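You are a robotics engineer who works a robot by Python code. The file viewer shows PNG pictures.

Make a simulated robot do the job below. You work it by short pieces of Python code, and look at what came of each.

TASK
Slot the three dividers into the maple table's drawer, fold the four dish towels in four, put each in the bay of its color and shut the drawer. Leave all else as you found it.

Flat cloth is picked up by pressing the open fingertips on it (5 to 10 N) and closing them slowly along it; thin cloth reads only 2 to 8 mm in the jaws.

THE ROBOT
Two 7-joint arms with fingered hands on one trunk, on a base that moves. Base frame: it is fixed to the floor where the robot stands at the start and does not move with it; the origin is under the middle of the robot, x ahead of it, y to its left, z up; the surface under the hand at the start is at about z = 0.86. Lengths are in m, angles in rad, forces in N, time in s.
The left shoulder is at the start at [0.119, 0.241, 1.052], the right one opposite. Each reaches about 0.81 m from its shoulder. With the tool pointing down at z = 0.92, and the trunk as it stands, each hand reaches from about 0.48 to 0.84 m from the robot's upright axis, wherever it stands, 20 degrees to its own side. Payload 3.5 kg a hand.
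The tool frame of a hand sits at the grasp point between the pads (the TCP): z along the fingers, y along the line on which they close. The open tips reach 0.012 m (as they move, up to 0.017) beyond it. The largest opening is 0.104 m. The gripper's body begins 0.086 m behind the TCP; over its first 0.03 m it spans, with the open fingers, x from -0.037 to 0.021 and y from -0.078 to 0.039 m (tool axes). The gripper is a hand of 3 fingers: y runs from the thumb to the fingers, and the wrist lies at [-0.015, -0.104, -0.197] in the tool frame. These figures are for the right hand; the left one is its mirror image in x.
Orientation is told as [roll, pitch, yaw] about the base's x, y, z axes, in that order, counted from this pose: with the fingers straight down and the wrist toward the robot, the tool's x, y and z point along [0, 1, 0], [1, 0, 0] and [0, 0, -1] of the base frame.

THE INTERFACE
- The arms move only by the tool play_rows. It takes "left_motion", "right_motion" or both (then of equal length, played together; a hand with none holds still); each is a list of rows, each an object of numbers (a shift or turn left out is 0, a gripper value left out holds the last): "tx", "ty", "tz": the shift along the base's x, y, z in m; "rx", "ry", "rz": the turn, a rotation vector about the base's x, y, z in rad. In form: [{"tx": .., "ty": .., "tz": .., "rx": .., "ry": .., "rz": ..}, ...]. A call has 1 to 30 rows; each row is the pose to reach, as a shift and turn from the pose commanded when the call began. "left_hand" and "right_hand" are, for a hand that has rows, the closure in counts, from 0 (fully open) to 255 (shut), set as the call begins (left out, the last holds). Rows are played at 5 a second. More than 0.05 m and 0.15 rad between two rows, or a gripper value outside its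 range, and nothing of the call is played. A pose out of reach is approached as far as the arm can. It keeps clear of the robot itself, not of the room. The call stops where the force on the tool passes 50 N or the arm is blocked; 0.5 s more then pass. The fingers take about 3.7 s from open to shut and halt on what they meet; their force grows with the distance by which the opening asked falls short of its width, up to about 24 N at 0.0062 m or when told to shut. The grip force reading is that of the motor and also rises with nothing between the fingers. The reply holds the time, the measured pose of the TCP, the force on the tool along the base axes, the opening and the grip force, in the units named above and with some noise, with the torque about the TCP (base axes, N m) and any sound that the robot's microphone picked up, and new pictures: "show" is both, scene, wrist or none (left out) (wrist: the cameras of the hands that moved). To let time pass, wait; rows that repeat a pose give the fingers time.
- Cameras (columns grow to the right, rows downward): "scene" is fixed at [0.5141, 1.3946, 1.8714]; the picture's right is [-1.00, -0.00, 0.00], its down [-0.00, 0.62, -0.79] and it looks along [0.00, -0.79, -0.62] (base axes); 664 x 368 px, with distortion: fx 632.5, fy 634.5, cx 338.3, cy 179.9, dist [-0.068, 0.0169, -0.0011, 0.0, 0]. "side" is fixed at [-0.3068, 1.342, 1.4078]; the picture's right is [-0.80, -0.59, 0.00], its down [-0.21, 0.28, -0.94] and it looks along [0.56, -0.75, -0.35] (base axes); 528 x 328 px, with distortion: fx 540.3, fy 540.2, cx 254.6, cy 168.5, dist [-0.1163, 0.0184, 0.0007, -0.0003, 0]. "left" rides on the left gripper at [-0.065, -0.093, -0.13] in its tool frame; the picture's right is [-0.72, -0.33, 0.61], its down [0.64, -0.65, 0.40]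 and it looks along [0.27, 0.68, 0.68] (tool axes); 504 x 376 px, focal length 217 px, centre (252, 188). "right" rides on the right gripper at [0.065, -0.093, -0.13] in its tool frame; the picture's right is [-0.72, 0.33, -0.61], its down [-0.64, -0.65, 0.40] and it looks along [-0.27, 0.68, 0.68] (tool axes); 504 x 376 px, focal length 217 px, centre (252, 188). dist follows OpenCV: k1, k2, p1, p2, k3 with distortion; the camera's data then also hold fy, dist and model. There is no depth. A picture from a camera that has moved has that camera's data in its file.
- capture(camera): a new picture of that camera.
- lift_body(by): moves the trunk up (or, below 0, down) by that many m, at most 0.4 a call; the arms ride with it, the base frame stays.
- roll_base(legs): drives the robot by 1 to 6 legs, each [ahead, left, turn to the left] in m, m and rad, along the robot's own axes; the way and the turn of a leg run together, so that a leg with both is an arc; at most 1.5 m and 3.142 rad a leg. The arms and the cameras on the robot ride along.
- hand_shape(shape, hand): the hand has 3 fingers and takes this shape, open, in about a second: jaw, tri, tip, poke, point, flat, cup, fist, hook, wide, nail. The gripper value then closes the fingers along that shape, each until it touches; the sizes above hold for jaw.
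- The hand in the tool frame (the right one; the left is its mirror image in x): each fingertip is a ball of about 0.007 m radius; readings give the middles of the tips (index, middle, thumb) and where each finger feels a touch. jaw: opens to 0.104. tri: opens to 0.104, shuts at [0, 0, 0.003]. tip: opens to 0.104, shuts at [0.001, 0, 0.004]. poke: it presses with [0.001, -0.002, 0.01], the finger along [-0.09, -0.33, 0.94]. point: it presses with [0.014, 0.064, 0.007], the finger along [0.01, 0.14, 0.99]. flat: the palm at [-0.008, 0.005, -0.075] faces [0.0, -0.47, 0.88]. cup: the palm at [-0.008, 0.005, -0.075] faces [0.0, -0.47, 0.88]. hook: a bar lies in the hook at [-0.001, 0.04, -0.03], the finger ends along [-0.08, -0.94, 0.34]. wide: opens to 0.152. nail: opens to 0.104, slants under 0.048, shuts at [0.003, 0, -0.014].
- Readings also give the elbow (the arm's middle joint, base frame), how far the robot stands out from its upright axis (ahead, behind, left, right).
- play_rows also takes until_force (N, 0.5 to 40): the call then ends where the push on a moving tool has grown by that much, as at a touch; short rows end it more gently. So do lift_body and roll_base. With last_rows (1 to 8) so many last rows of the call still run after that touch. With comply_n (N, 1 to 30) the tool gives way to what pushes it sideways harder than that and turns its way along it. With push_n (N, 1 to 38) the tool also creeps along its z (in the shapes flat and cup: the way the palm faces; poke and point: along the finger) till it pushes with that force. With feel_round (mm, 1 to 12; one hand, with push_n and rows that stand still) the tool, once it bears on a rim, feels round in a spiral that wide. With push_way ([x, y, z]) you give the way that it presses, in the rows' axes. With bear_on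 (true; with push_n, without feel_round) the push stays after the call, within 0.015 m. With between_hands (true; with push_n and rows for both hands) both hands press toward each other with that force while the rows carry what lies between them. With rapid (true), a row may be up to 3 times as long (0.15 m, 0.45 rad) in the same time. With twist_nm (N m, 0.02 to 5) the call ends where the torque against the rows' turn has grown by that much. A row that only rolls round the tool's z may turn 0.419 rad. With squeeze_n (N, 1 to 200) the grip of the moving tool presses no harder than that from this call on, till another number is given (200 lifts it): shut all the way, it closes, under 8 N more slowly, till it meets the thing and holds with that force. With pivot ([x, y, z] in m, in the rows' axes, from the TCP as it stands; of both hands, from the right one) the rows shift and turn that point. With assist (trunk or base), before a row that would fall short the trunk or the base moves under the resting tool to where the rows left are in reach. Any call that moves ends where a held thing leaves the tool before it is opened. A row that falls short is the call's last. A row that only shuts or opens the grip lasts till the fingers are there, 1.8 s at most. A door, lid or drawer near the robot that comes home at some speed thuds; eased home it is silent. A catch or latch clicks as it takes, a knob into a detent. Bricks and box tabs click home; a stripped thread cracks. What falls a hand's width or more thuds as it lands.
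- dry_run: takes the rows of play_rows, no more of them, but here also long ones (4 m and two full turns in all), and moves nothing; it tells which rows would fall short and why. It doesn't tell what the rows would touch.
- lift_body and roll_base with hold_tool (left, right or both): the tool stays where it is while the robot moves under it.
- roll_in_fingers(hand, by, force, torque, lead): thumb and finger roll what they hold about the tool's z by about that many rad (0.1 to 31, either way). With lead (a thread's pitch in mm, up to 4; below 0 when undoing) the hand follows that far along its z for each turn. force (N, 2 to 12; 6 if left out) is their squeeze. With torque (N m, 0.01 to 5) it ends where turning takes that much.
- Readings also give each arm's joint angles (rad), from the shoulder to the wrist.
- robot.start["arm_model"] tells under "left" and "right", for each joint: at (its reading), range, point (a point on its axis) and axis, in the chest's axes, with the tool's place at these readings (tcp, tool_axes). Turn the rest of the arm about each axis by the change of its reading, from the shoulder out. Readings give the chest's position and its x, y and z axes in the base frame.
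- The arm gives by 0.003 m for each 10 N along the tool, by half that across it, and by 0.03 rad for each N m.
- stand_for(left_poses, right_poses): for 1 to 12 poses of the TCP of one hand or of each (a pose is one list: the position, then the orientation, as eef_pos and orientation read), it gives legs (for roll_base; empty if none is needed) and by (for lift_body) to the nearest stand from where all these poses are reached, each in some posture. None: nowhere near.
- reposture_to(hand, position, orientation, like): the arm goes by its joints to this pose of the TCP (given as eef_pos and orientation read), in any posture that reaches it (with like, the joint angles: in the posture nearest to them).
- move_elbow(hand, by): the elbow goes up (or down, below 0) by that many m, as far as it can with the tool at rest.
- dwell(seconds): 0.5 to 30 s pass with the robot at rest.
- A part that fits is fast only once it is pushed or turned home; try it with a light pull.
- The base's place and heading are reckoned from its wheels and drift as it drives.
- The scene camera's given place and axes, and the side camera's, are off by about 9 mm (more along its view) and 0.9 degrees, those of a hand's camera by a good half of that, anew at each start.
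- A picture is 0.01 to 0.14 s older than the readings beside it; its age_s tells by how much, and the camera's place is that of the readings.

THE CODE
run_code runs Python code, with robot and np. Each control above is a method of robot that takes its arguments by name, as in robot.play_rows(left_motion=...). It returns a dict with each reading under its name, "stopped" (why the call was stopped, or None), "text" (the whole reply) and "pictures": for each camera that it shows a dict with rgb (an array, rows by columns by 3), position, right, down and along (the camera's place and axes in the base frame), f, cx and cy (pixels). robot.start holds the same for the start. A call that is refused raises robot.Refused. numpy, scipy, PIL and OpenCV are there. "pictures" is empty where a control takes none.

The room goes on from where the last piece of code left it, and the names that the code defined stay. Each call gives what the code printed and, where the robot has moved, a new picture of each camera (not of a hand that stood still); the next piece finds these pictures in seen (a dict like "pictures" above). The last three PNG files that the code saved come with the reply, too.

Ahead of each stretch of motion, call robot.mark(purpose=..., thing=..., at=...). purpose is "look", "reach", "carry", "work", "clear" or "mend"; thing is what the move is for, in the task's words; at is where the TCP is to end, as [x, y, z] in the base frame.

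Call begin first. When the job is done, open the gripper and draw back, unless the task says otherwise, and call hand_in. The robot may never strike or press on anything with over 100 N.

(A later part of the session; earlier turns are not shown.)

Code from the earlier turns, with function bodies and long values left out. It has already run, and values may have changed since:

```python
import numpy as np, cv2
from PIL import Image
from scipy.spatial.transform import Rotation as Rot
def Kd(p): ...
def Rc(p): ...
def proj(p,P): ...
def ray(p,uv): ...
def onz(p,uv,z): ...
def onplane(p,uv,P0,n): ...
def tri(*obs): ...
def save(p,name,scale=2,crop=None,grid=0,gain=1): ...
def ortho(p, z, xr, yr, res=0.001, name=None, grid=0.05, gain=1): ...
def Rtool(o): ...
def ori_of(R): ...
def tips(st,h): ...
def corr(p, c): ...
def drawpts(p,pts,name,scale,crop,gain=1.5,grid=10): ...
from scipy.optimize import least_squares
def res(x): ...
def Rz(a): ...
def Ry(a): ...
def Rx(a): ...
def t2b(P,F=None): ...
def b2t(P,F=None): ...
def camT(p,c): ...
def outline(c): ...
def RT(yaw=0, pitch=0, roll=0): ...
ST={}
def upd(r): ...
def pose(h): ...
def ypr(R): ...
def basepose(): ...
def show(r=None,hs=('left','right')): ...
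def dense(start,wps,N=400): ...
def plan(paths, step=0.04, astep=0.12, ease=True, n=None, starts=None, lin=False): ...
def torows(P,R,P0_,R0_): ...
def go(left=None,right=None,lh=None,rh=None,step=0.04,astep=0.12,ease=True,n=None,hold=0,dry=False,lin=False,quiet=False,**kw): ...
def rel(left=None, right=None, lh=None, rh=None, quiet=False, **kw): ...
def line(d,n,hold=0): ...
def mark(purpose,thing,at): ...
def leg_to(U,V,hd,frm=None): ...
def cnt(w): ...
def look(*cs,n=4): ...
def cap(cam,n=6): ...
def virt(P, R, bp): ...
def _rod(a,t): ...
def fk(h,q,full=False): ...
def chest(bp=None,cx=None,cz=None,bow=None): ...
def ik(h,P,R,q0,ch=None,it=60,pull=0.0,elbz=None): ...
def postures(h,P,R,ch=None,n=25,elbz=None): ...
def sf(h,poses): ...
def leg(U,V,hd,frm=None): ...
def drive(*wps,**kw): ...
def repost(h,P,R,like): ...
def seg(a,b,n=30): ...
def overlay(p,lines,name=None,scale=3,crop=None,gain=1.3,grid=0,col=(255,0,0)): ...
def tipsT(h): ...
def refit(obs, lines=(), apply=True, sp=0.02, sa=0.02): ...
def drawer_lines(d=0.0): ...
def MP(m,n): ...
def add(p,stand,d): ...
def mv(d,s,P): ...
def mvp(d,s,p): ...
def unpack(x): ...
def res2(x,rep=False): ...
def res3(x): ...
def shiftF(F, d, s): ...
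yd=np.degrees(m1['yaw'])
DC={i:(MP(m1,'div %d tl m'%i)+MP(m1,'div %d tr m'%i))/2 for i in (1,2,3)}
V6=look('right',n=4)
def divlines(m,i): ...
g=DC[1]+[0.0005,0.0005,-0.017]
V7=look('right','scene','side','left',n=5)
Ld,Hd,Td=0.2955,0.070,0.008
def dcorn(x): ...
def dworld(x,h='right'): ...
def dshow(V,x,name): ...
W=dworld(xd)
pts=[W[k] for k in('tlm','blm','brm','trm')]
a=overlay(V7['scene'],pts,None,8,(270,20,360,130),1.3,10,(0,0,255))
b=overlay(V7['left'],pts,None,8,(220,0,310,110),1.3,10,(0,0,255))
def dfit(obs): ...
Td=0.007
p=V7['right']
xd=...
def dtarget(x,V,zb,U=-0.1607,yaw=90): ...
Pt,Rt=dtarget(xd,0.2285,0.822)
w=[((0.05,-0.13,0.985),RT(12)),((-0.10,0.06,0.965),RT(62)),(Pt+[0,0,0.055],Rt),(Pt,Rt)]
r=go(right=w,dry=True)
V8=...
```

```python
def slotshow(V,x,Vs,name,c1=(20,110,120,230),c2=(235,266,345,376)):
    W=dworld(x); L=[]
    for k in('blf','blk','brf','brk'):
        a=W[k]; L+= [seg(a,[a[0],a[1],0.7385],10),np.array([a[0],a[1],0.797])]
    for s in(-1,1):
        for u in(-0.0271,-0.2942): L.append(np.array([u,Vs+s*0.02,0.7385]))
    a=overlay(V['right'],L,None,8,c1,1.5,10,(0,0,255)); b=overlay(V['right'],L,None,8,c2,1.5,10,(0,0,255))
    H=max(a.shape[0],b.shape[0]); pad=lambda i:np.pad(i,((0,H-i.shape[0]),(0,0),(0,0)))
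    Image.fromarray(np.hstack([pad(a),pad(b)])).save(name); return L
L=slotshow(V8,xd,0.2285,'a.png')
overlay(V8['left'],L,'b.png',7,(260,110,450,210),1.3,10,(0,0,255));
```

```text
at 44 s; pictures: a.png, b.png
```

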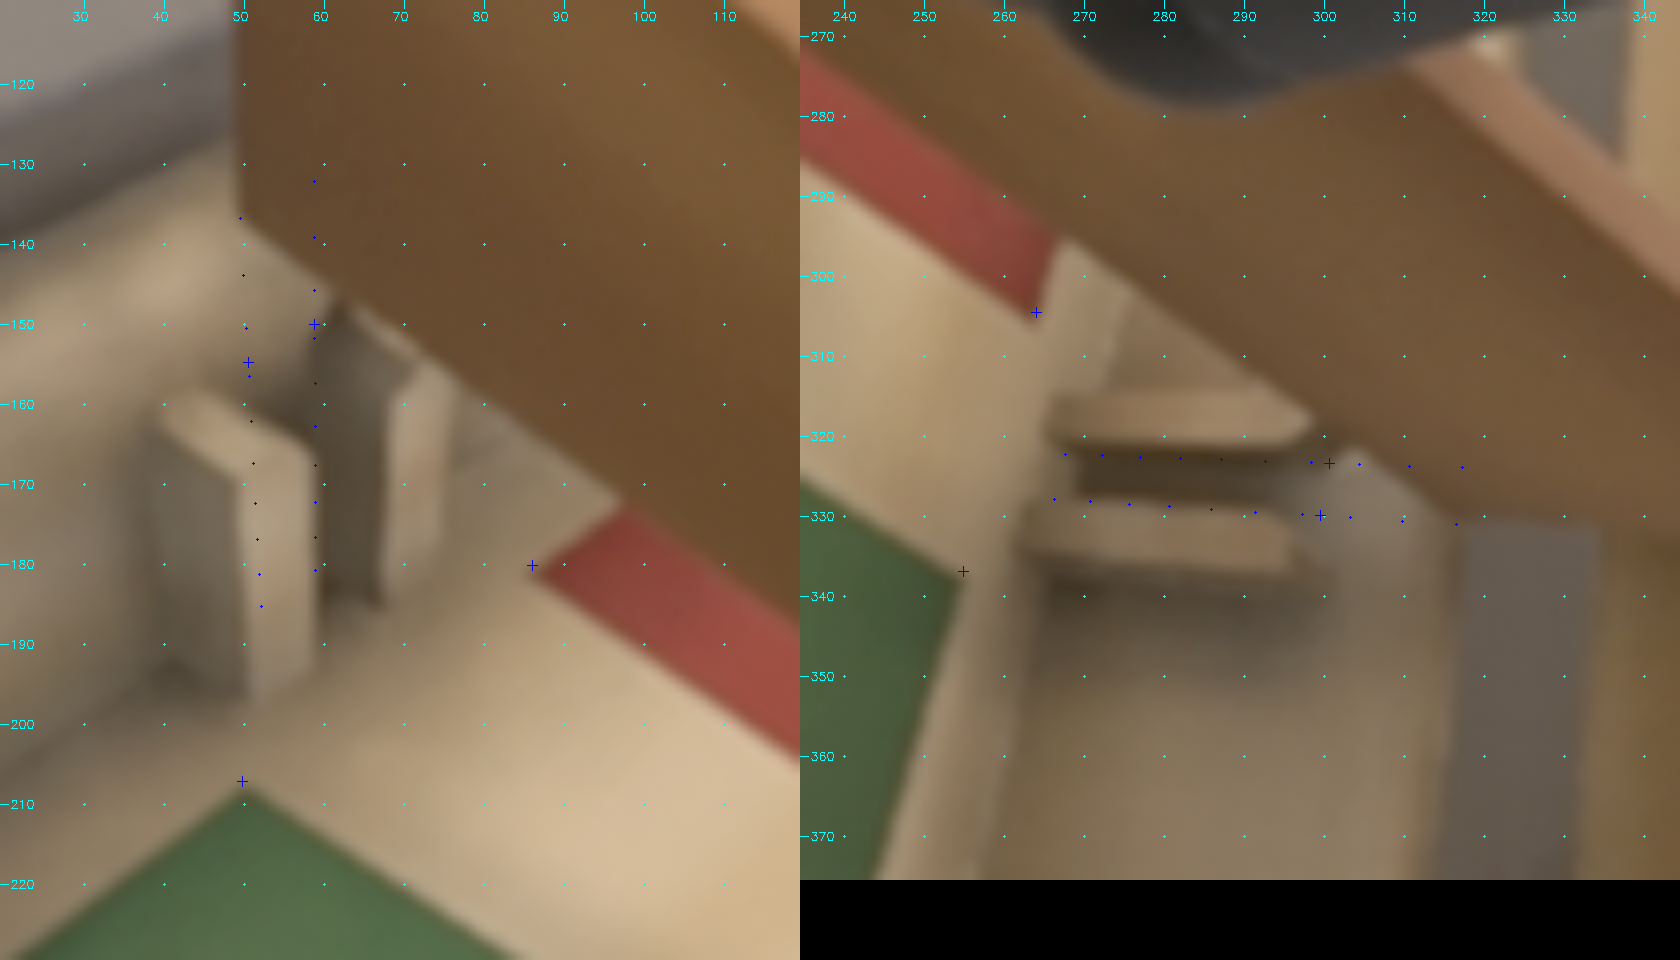

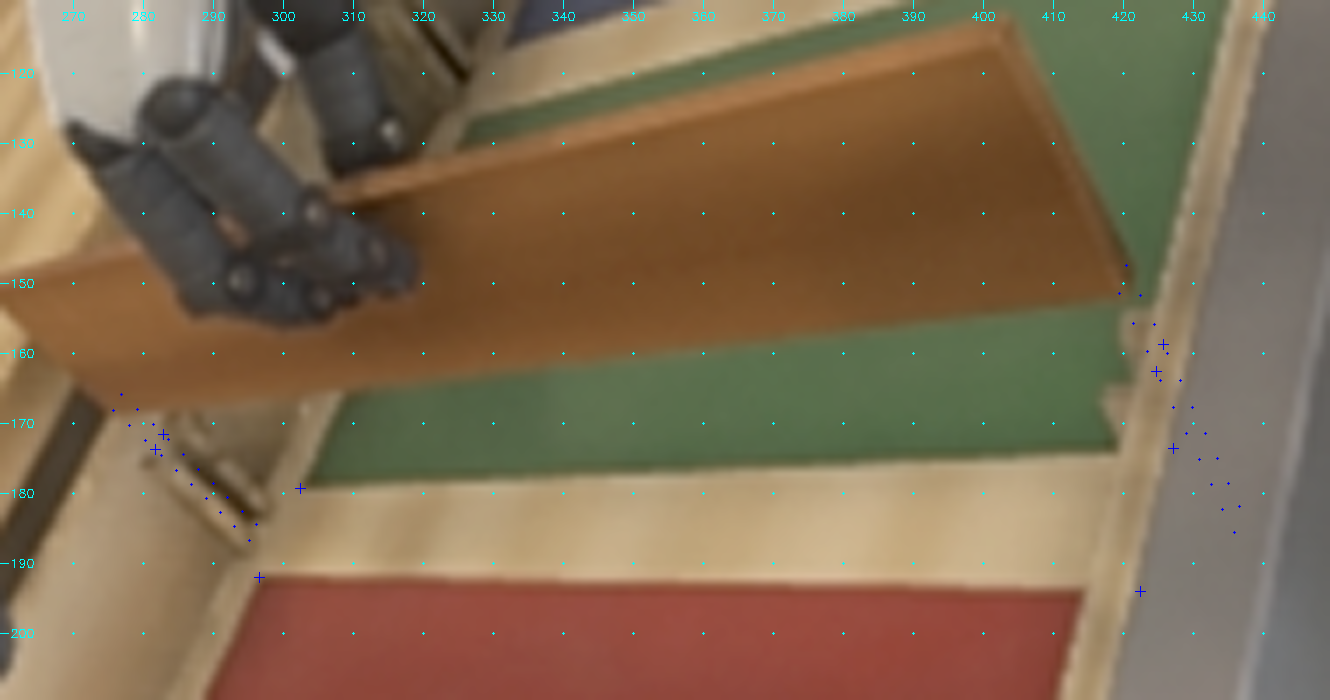

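```python
p=V8['right']
for n,uv in [('g fl',(50.3,208)),('r fr',(85.7,181)),('r br',(264,306.3)),('g bl',(255,338)),('f rib1 out',(51,197.5)),('f rib1 in',(59,193.5)),('f rib1 wall',(39.5,193)),('f rib2 in',(67.3,186)),('b in+',(264.5,320.5)),('b in-',(262.3,328.3)),('b out-',(261,334)),('b out+',(266,315))]:
    print(n,onz(p,uv,0.7385))
for n,uv,U in [('f rib1 top out',(49.7,169),-0.2995),('f rib1 top in',(58.5,166),-0.2995),('f rib2 top in',(68.3,159.5),-0.2995),('b in+ top',(296,321),-0.022),('b in- top',(294,329.5),-0.022),('b out- top',(296,337),-0.022)]:
    print(n,onplane(p,uv,(U,0,0),np.array([1,0,0])))
W=dworld(xd); print({k:W[k] for k in('blf','blk','brf','brk')})
```

```text
g fl [-0.2933  0.2081  0.7385]
r fr [-0.2937  0.2475  0.7385]
r br [-0.0265  0.2465  0.7385]
g bl [-0.0265  0.2075  0.7385]
f rib1 out [-0.3004  0.216   0.7385]
f rib1 in [-0.2991  0.2228  0.7385]
f rib1 wall [-0.3094  0.2139  0.7385]
f rib2 in [-0.3003  0.2329  0.7385]
b in+ [-0.0193  0.2314  0.7385]
b in- [-0.0194  0.2217  0.7385]
b out- [-0.019   0.2151  0.7385]
b out+ [-0.0193  0.2384  0.7385]
f rib1 top out [-0.2995  0.2156  0.799 ]
f rib1 top in [-0.2995  0.2228  0.7949]
f rib2 top in [-0.2995  0.2314  0.7955]
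b in+ top [-0.022   0.2305  0.7979]
b in- top [-0.022   0.2216  0.7972]
b out- top [-0.022   0.2144  0.8021]
{'blf': array([-0.3088,  0.2256,  0.8221]), 'blk': array([-0.3087,  0.2326,  0.8221]), 'brf': array([-0.0133,  0.2247,  0.8211]), 'brk': array([-0.0132,  0.2317,  0.821 ])}
at 44 s; pictures: none, as the robot has not moved
```

```python
mark('carry','first divider',Pt+[0.001,-0.0015,-0.084])
rows=[(0.001,-0.0017,-z) for z in np.arange(0.005,0.0951,0.005)]
rel(right=rows,until_force=6)
W=dworld(xd); print({k:W[k] for k in('blm','brm')})
```

```text
t=48.4 stopped=stopped in row 19 (right hand): the force on the tool changed by as much as was asked; the commanded pose now lies on the row's line, as far along as the tool got base [-0.622  0.004 24.988] chest z 1.0562
  right [-0.1598  0.2287  0.7922] [90.  -0.4 -0.2] F [ 0.3 -0.1  1.6] w 0.0011 gf 23.6 elb [-0.12 -0.15  0.97] q [1.56, 0.46, -1.42, 1.83, 1.19, -1.03, 0.23]
  | right_touch: [[0.0058, 0.0024, 0.0037], [-0.0096, 0.0029, 0.0041], [0.0002, -0.0052, 0.0027]]
  | right joints allow a turn about the tool's z of: [2.967, -2.793]
  | stopped in row 19 (right hand): the force on the tool changed by as much as was asked; the commanded pose now lies on the row's line, as far along as the tool got
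{'blm': array([-0.3077,  0.2276,  0.7403]), 'brm': array([-0.0122,  0.2262,  0.7395])}
at 48 s; pictures: scene, right, side
```

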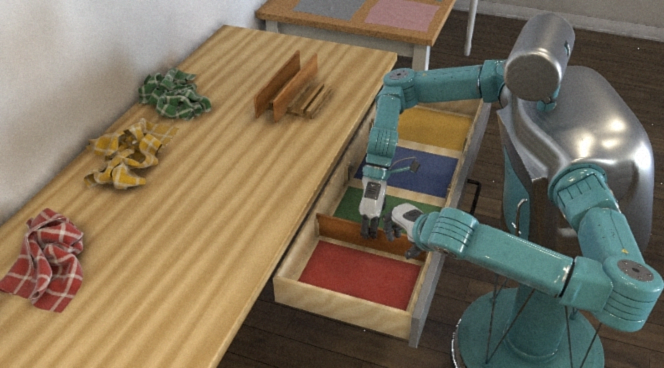

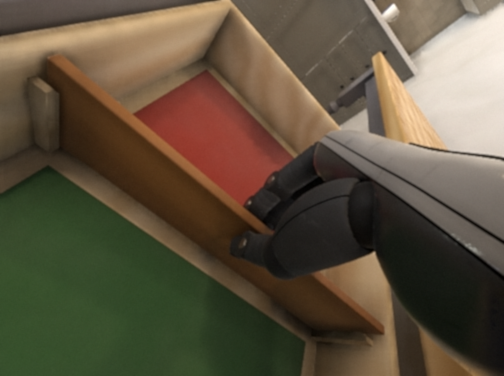

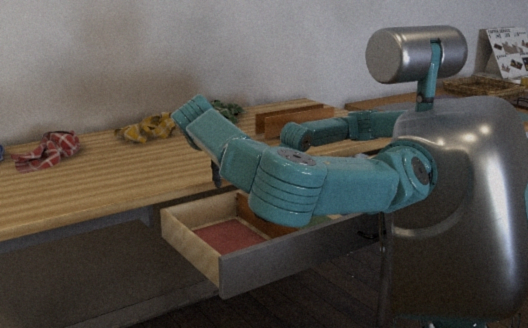

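```python
mark('work','first divider',pose('right')[0])
rel(right=[(0,0,-0.003),(0,0,-0.005),(0,0,-0.005)])
V9=look('right','left',n=4)
a=save(V9['right'],None,6,(20,40,140,200),10,1.6); b=save(V9['left'],None,6,(270,110,440,270),10,1.3)
Image.fromarray(np.hstack([a,b])).save('a.png')
```

```text
t=49.1 stopped=None base [-0.622  0.004 24.988] chest z 1.0565
  right [-0.1599  0.2287  0.7916] [90.   0.1 -0.3] F [ 0.2 -1.6  9.8] w 0.0011 gf 23.7 elb [-0.12 -0.15  0.97] q [1.56, 0.47, -1.42, 1.83, 1.18, -1.02, 0.23]
  | right_touch: [[0.0058, 0.0027, 0.0039], [-0.0103, 0.0031, 0.0041], [-0.0004, -0.0051, 0.0025]]
  | right joints allow a turn about the tool's z of: [2.967, -2.793]
at 49 s; pictures: scene, side, a.png
```

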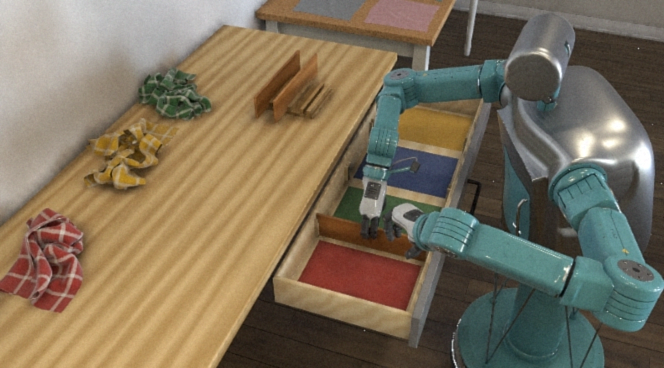

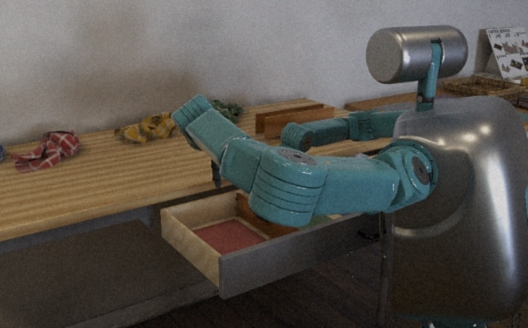

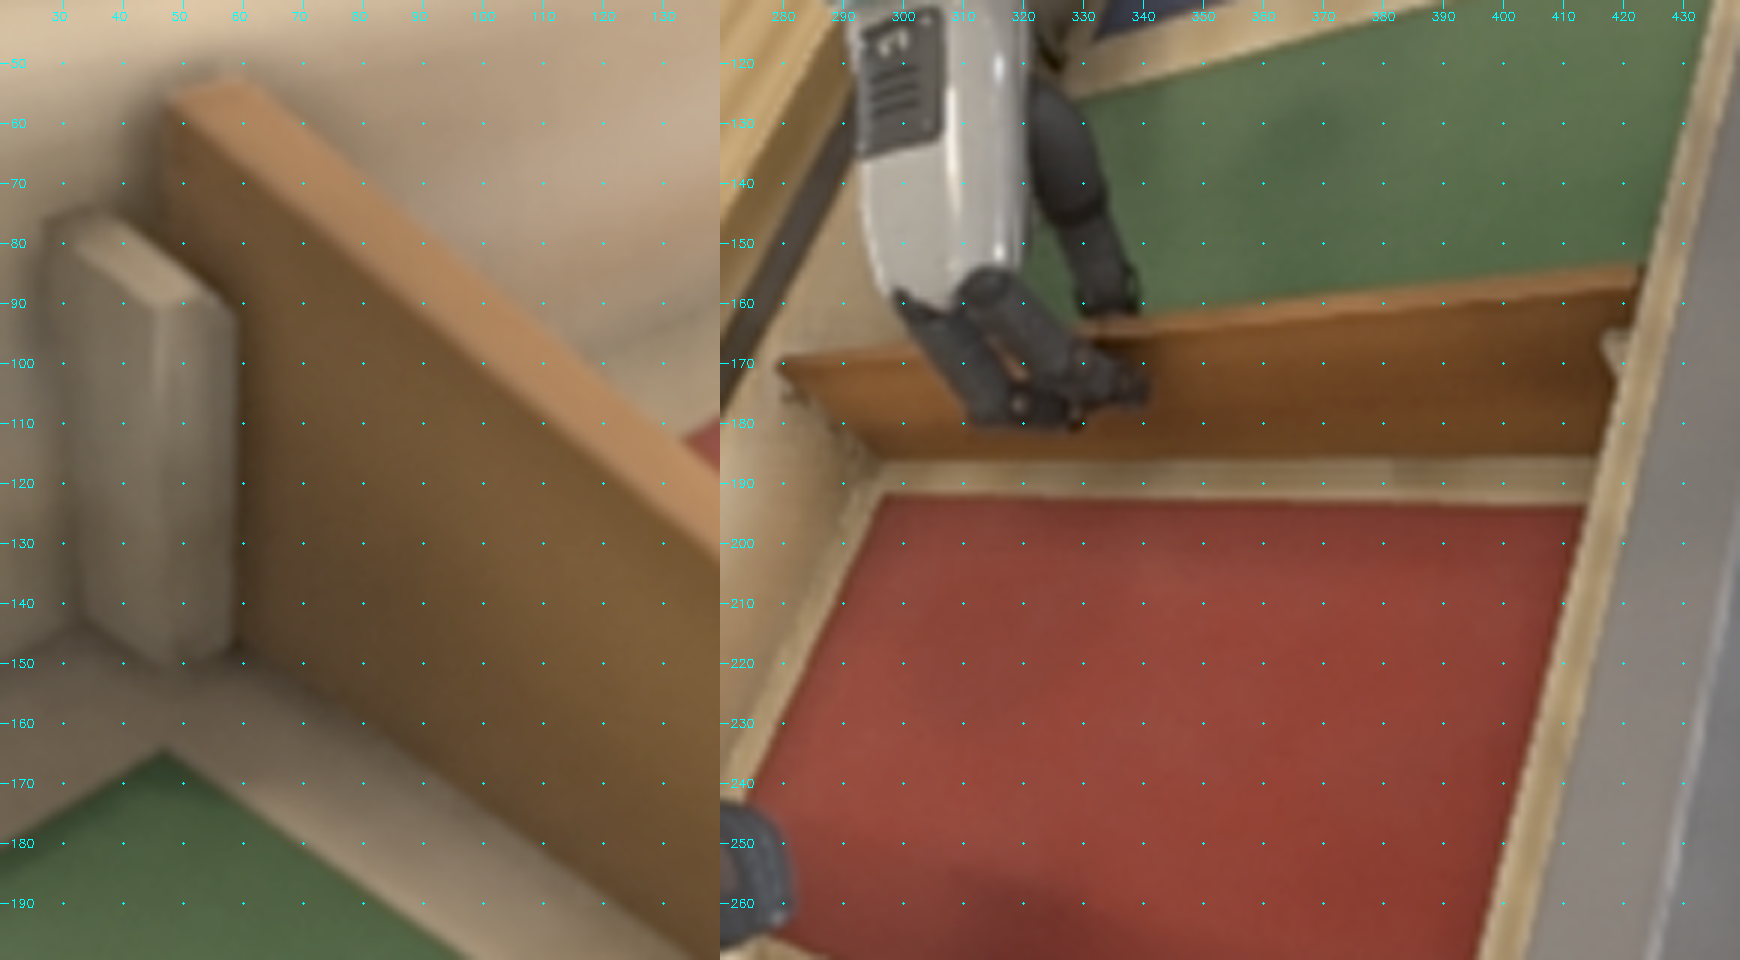

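```python
mark('clear','first divider',pose('right')[0]+[0,0,0.05])
rel(right=[(0,0,0.003),(0,0,0.004)],rh=cnt(0.028),quiet=True)
print(ST['right_grip_width'],pose('right')[0])
def fetch(i):
    g=DC[i]+[0.0005,0.0005,-0.017]; P,R=pose('right')
    w=[(P+[0,0,0.045],R),((-0.08,P[1]*0.6-0.04,0.94),RT(65)),((g[0]-0.07,g[1]+0.02,0.985),RT(12)),(g+[0,0,0.04],RT(yd)),(g,None)]
    r=go(right=w,dry=True)
    if 'every row' not in r['text']: return False
    mark('reach',['','first','second','third'][i]+' divider',g)
    r=go(right=w,step=0.036)
    return not r['stopped']
ok=fetch(2)
```

```text
0.0088 [-0.1599  0.2285  0.7906]
18 rows: every row is in reach
right fingertips at the last pose, as now bent (base frame): [[0.671, -0.212, 0.923], [0.665, -0.228, 0.923], [0.628, -0.203, 0.924]]
t=54.8 stopped=None base [-0.622  0.004 24.988] chest z 1.0566
  right [ 0.2013 -0.1699  0.9265] [-1.6 -0.   0. ] F [ 0.5 -1.5  0.5] w 0.026 gf 0.0 elb [-0.14 -0.31  1.05] q [1.81, 1.01, -1.23, 1.19, 1.06, -1.31, 0.62]
  | right joints allow a turn about the tool's z of: [1.222, -0.873]
at 55 s; pictures: scene, right, side
```

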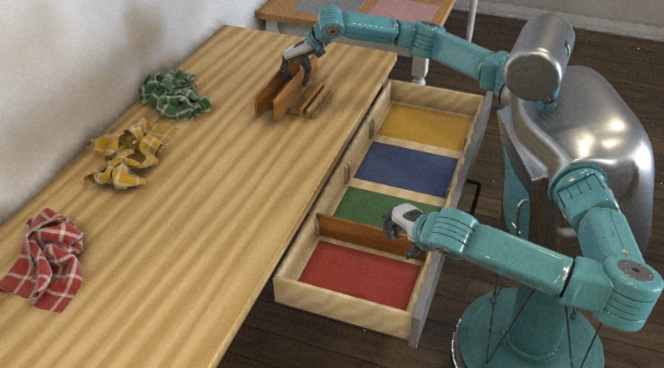

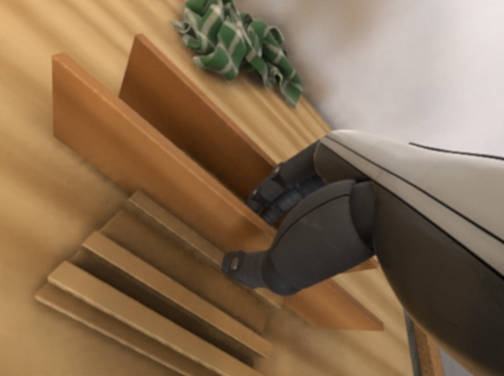

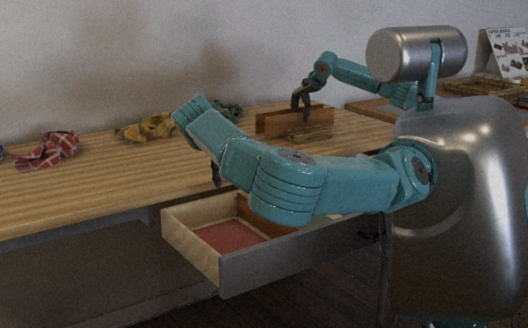

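```python
def carry(Vs,name):
    rel(right=[(0,0,0)]*2,rh=255)
    P,R=pose('right'); Pt,Rt=dtarget(np.array([0,-0.0016,-0.0007,0,0,0]),Vs,0.822,-0.160)
    w=[(P+[0,0,0.04],R),((P[0]-0.08,P[1]+0.01,0.985),RT(8)),((-0.09,Vs*0.7-0.04,0.965),RT(62)),(Pt+[0,0,0.055],Rt),(Pt,Rt)]
    r=go(right=w,dry=True)
    if 'every row' in r['text']:
        mark('carry',name,Pt-[0,0,0.083]); go(right=w,step=0.036)
carry(-0.0013,'second divider')
V8=look('right','left',n=5)
dshow(V8,xd,'a.png'); L=slotshow(V8,xd,-0.001,'b.png')
```

```text
t=56.5 stopped=None base [-0.622  0.004 24.988] chest z 1.0565
  right [ 0.2017 -0.1695  0.9262] [-1.5 -0.   0. ] F [ 1.5 -0.6  0.6] w 0.0029 gf 23.8 elb [-0.14 -0.31  1.05] q [1.81, 1.01, -1.23, 1.19, 1.06, -1.31, 0.62]
  | right_touch: [[0.0009, 0.0035, 0.0031], [-0.0097, 0.0037, 0.0036], [-0.0012, -0.0044, 0.0031]]
  | right joints allow a turn about the tool's z of: [1.222, -0.873]
18 rows: every row is in reach
right fingertips at the last pose, as now bent (base frame): [[0.364, 0.076, 0.872], [0.375, 0.072, 0.871], [0.36, 0.059, 0.872]]
t=60.5 stopped=None base [-0.622  0.004 24.988] chest z 1.0565
  right [-0.1599  0.0002  0.8742] [89.7 -0.1  0.1] F [ 0.1 -0.2 -1.1] w 0.0006 gf 24.0 elb [-0.19 -0.38  1.03] q [1.6, 1.29, -1.21, 2.36, 1.65, -1.06, -0.07]
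  | right_touch: [[0.0122, 0.0018, 0.0029], [-0.0113, 0.0048, 0.0043], [0.0021, -0.0049, 0.0031]]
  | right joints allow a turn about the tool's z of: [0.349, -3.316]
at 61 s; pictures: scene, right, side, a.png, b.png
```

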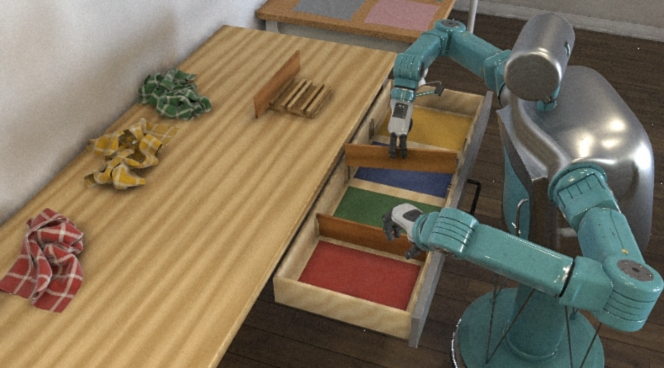

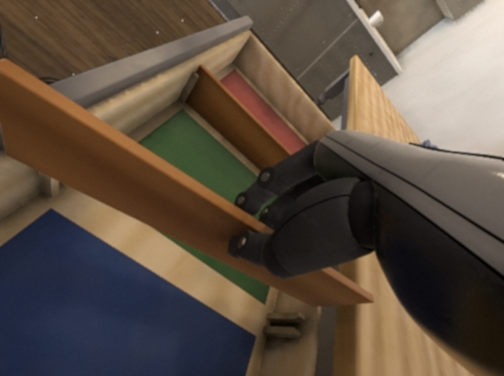

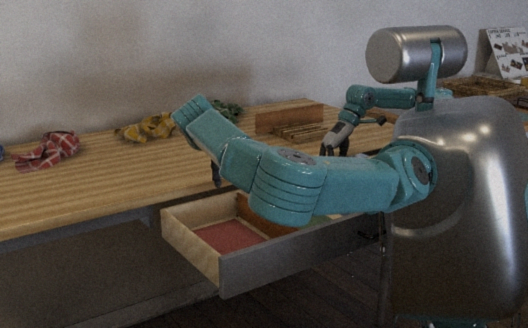

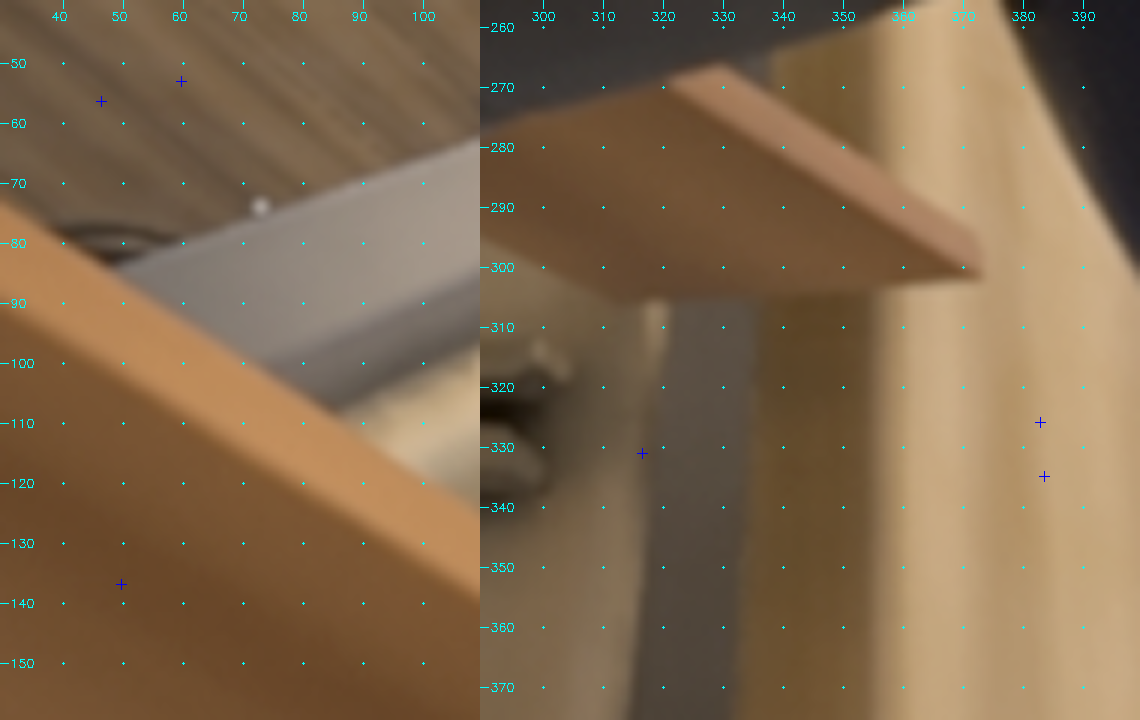

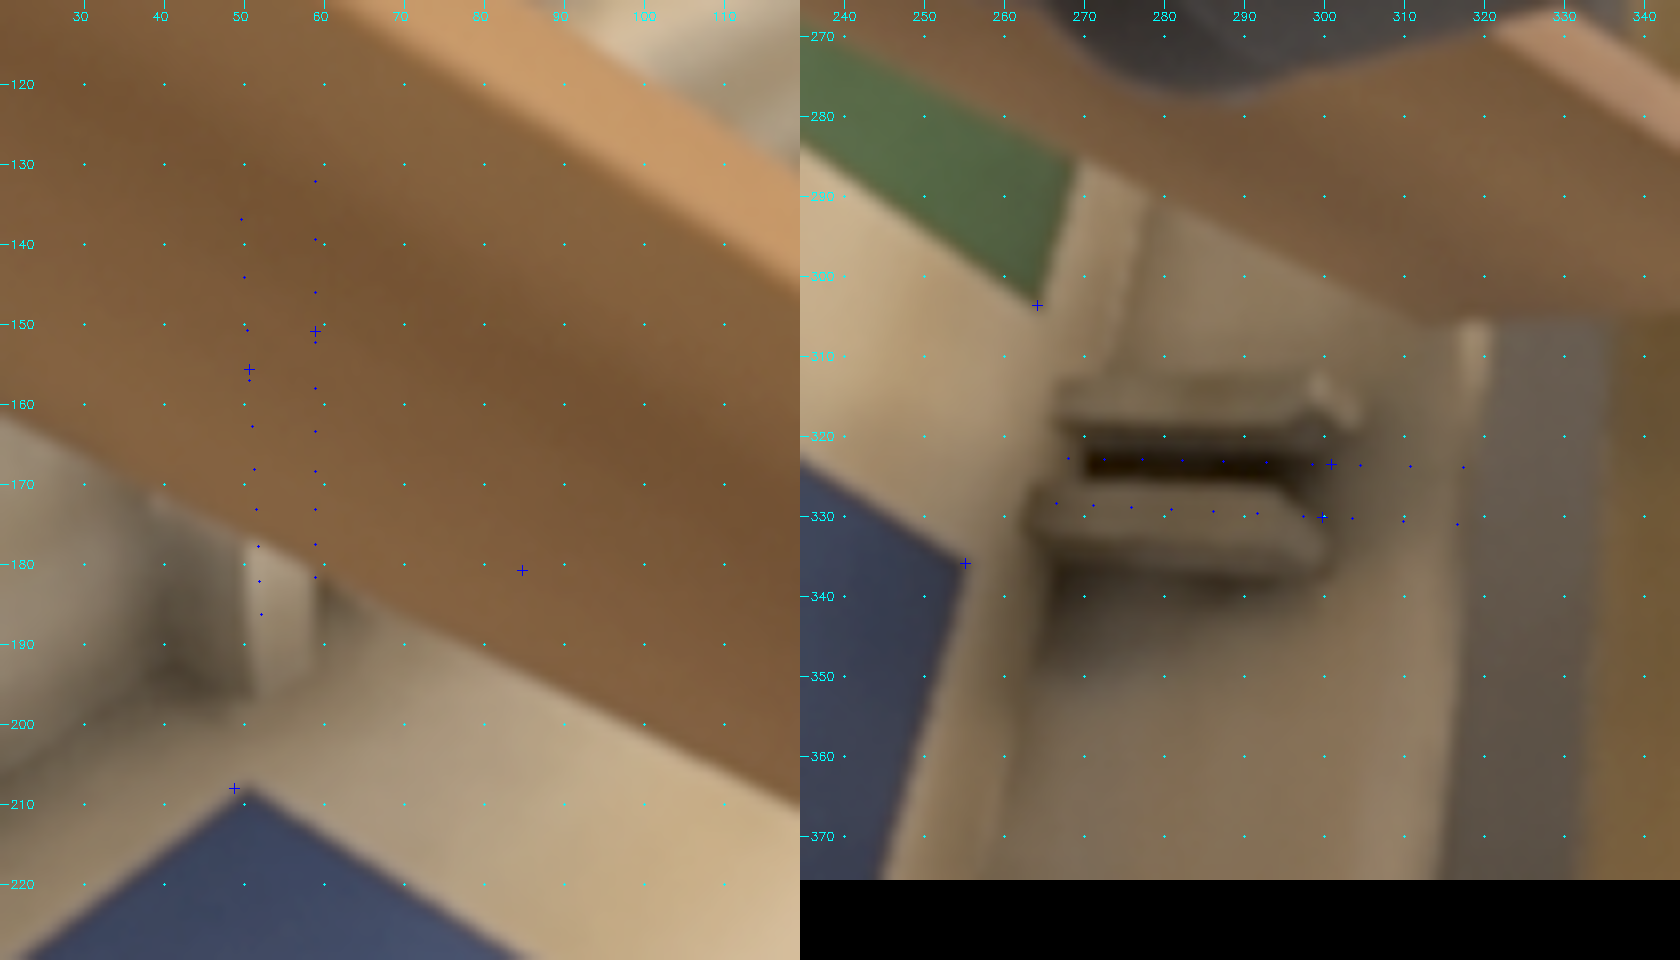

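```python
V8.update(look('scene',n=6))
a=save(V8['right'],None,6,(0,40,80,170),10,1.4); b=save(V8['scene'],None,7,(335,110,475,221),10,1.3)
H=max(a.shape[0],b.shape[0]); pad=lambda i:np.pad(i,((0,H-i.shape[0]),(0,0),(0,0)))
Image.fromarray(np.hstack([pad(a),pad(b)])).save('a.png')
save(V8['left'],'b.png',7,(280,10,470,140),10,1.3); print(ST['right_fingertips'])
```

```text
[[0.013, 0.0058, 0.0025], [-0.0111, 0.0095, 0.0043], [0.0012, -0.0103, 0.0024]]
at 61 s; pictures: a.png, b.png
```

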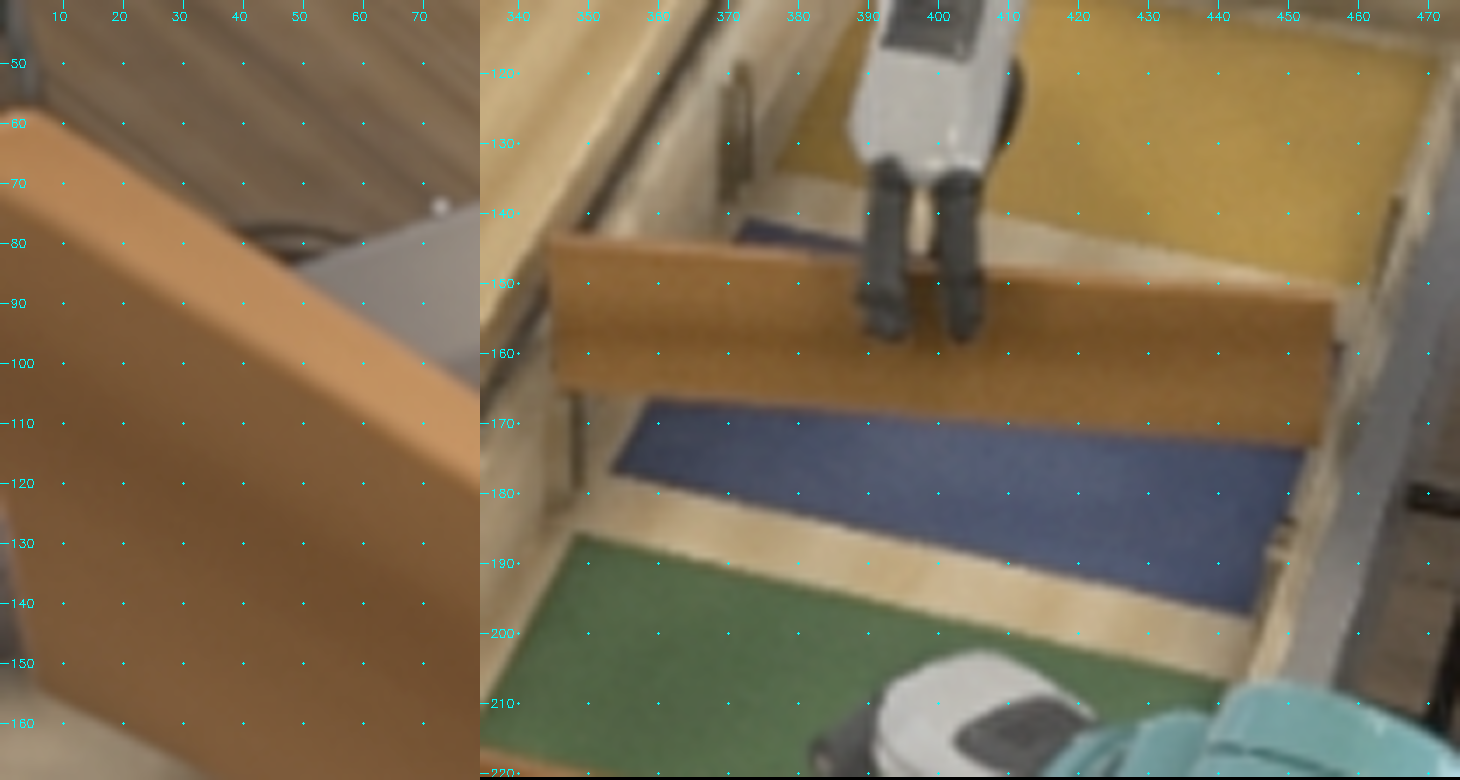

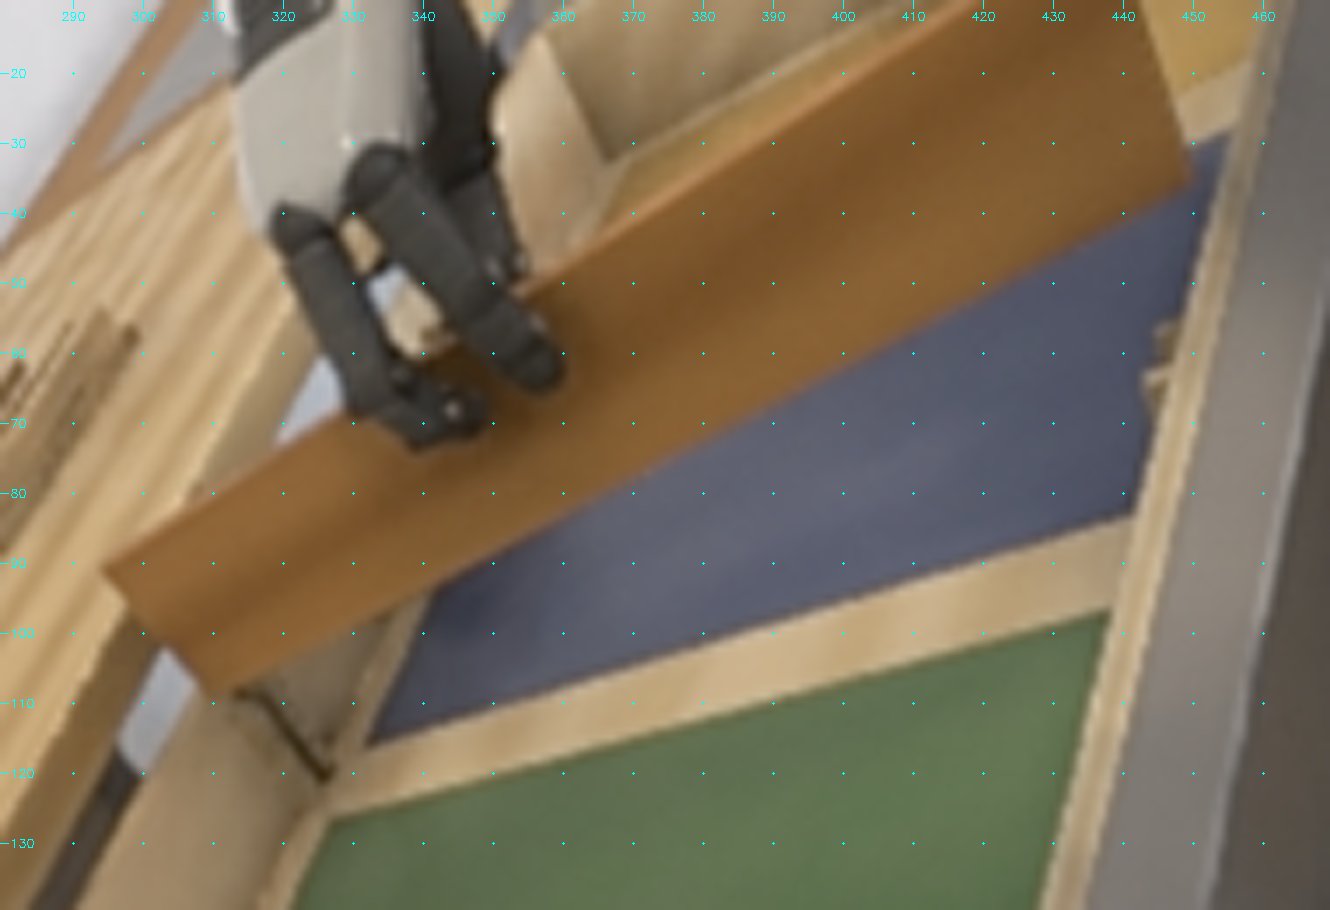

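```python
p=V8['right'];s=V8['scene'];l=V8['left']
def dfit(obs):
    def r(x):
        W=dworld(x); e=[(x[1]+0.0013)/0.001,x[2]/0.003,x[3]/0.2,x[4]/0.1,x[5]/0.3]
        for p,k,uv in obs: e+=list((proj(p,W[k])-uv)/(0.5 if p['name']=='right' else 1.0))
        return e
    s=least_squares(r,np.array([0,-0.0013,0,0,0,0.]),x_scale=0.001); print('in hand',s.x.round(4),'res',(s.fun[5:]).round(1)); return s.x
xd=dfit([(p,'tlk',(7,56.8)),(p,'blf',(6,154)),(p,'brf',(313,306.5)),(p,'trf',(373.5,302.3)),(p,'trk',(372.5,294)),
(s,'trk',(344.5,144.3)),(s,'brk',(345.7,165)),(s,'blk',(454,173.5)),(s,'tlk',(456.5,152.5)),(l,'trk',(294,91.3)),(l,'brk',(310.5,109.7)),(l,'blk',(449.7,35.8))])
for n,uv in [('b fl',(50.3,207.7)),('g br',(264.3,304.5)),('b bl',(255,336.3)),('f rib1 out',(51.5,197.5)),('f rib1 in',(59,193.3)),('b in+',(265,318.5)),('b in-',(263.3,326))]:
    print(n,onz(p,uv,0.7385))
Pt,Rt=dtarget(xd,-0.0003,0.816,-0.160,90); print(Pt,ypr(Rt))
r=go(right=[(Pt,Rt)],dry=True)
```

```text
in hand [ 0.0026 -0.0012 -0.0002  0.0397  0.033  -0.1653] res [ 0.   0.9 -0.2 -1.1 -0.4  0.4  0.4 -0.8 -0.3  0.2 -0.2 -0.8 -0.4 -1.1
  0.8 -0.5  0.3 -0.2 -0.3 -0.4 -1.1 -0.5 -0.5 -0.6]
b fl [-0.2936 -0.0201  0.7385]
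g br [-0.0265  0.0182  0.7385]
b bl [-0.0273 -0.0215  0.7385]
f rib1 out [-0.3002 -0.0121  0.7385]
f rib1 in [-0.2993 -0.0053  0.7385]
b in+ [-0.0192  0.0032  0.7385]
b in- [-0.0188 -0.0059  0.7385]
[-0.1574  0.0004  0.8689] [80.5603  2.4172 -1.6932]
2 rows: every row is in reach
right fingertips at the last pose, as now bent (base frame): [[0.357, 0.078, 0.866], [0.379, 0.07, 0.866], [0.359, 0.059, 0.866]]
at 61 s; pictures: scene, side
```

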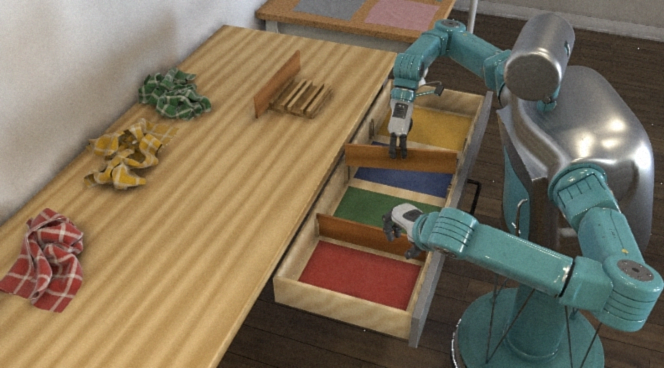

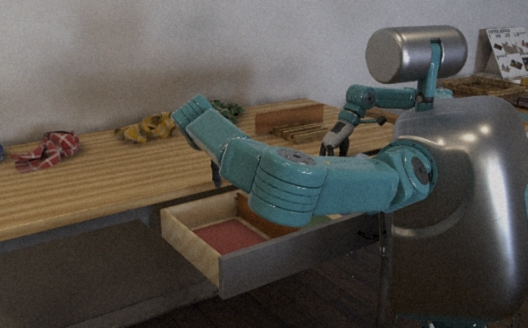

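```python
Pt,Rt=dtarget(xd,-0.0008,0.816,-0.160,89.9)
go(right=[(Pt,Rt)],n=3,hold=1)
print(ST['right_fingertips'])
V8=look('right','left',n=5)
W=dworld(xd); print({k:W[k] for k in('blm','brm')})
L=slotshow(V8,xd,-0.001,'a.png',(0,110,100,230),(225,256,335,366))
overlay(V8['left'],L,'b.png',7,(280,10,470,140),1.3,10,(0,0,255));
```

```text
t=61.5 stopped=None base [-0.622  0.004 24.988] chest z 1.0565
  right [-0.1578 -0.      0.8697] [80.8  2.6 -1.8] F [ 0.1 -0.3 -1.7] w 0.0015 gf 24.3 elb [-0.2  -0.39  1.03] q [1.57, 1.34, -1.21, 2.46, 1.46, -0.99, 0.15]
  | right_touch: [[0.008, 0.0054, 0.004], [-0.0104, 0.0029, 0.0034], [0.0017, -0.004, 0.0022]]
  | right joints allow a turn about the tool's z of: [0.0, -3.665]
[[0.0081, 0.0088, 0.0046], [-0.0108, 0.0085, 0.0038], [0.0037, -0.0086, 0.0027]]
{'blm': array([-0.308 , -0.0011,  0.8165]), 'brm': array([-0.0125,  0.    ,  0.8171])}
at 62 s; pictures: scene, right, side, a.png, b.png
```

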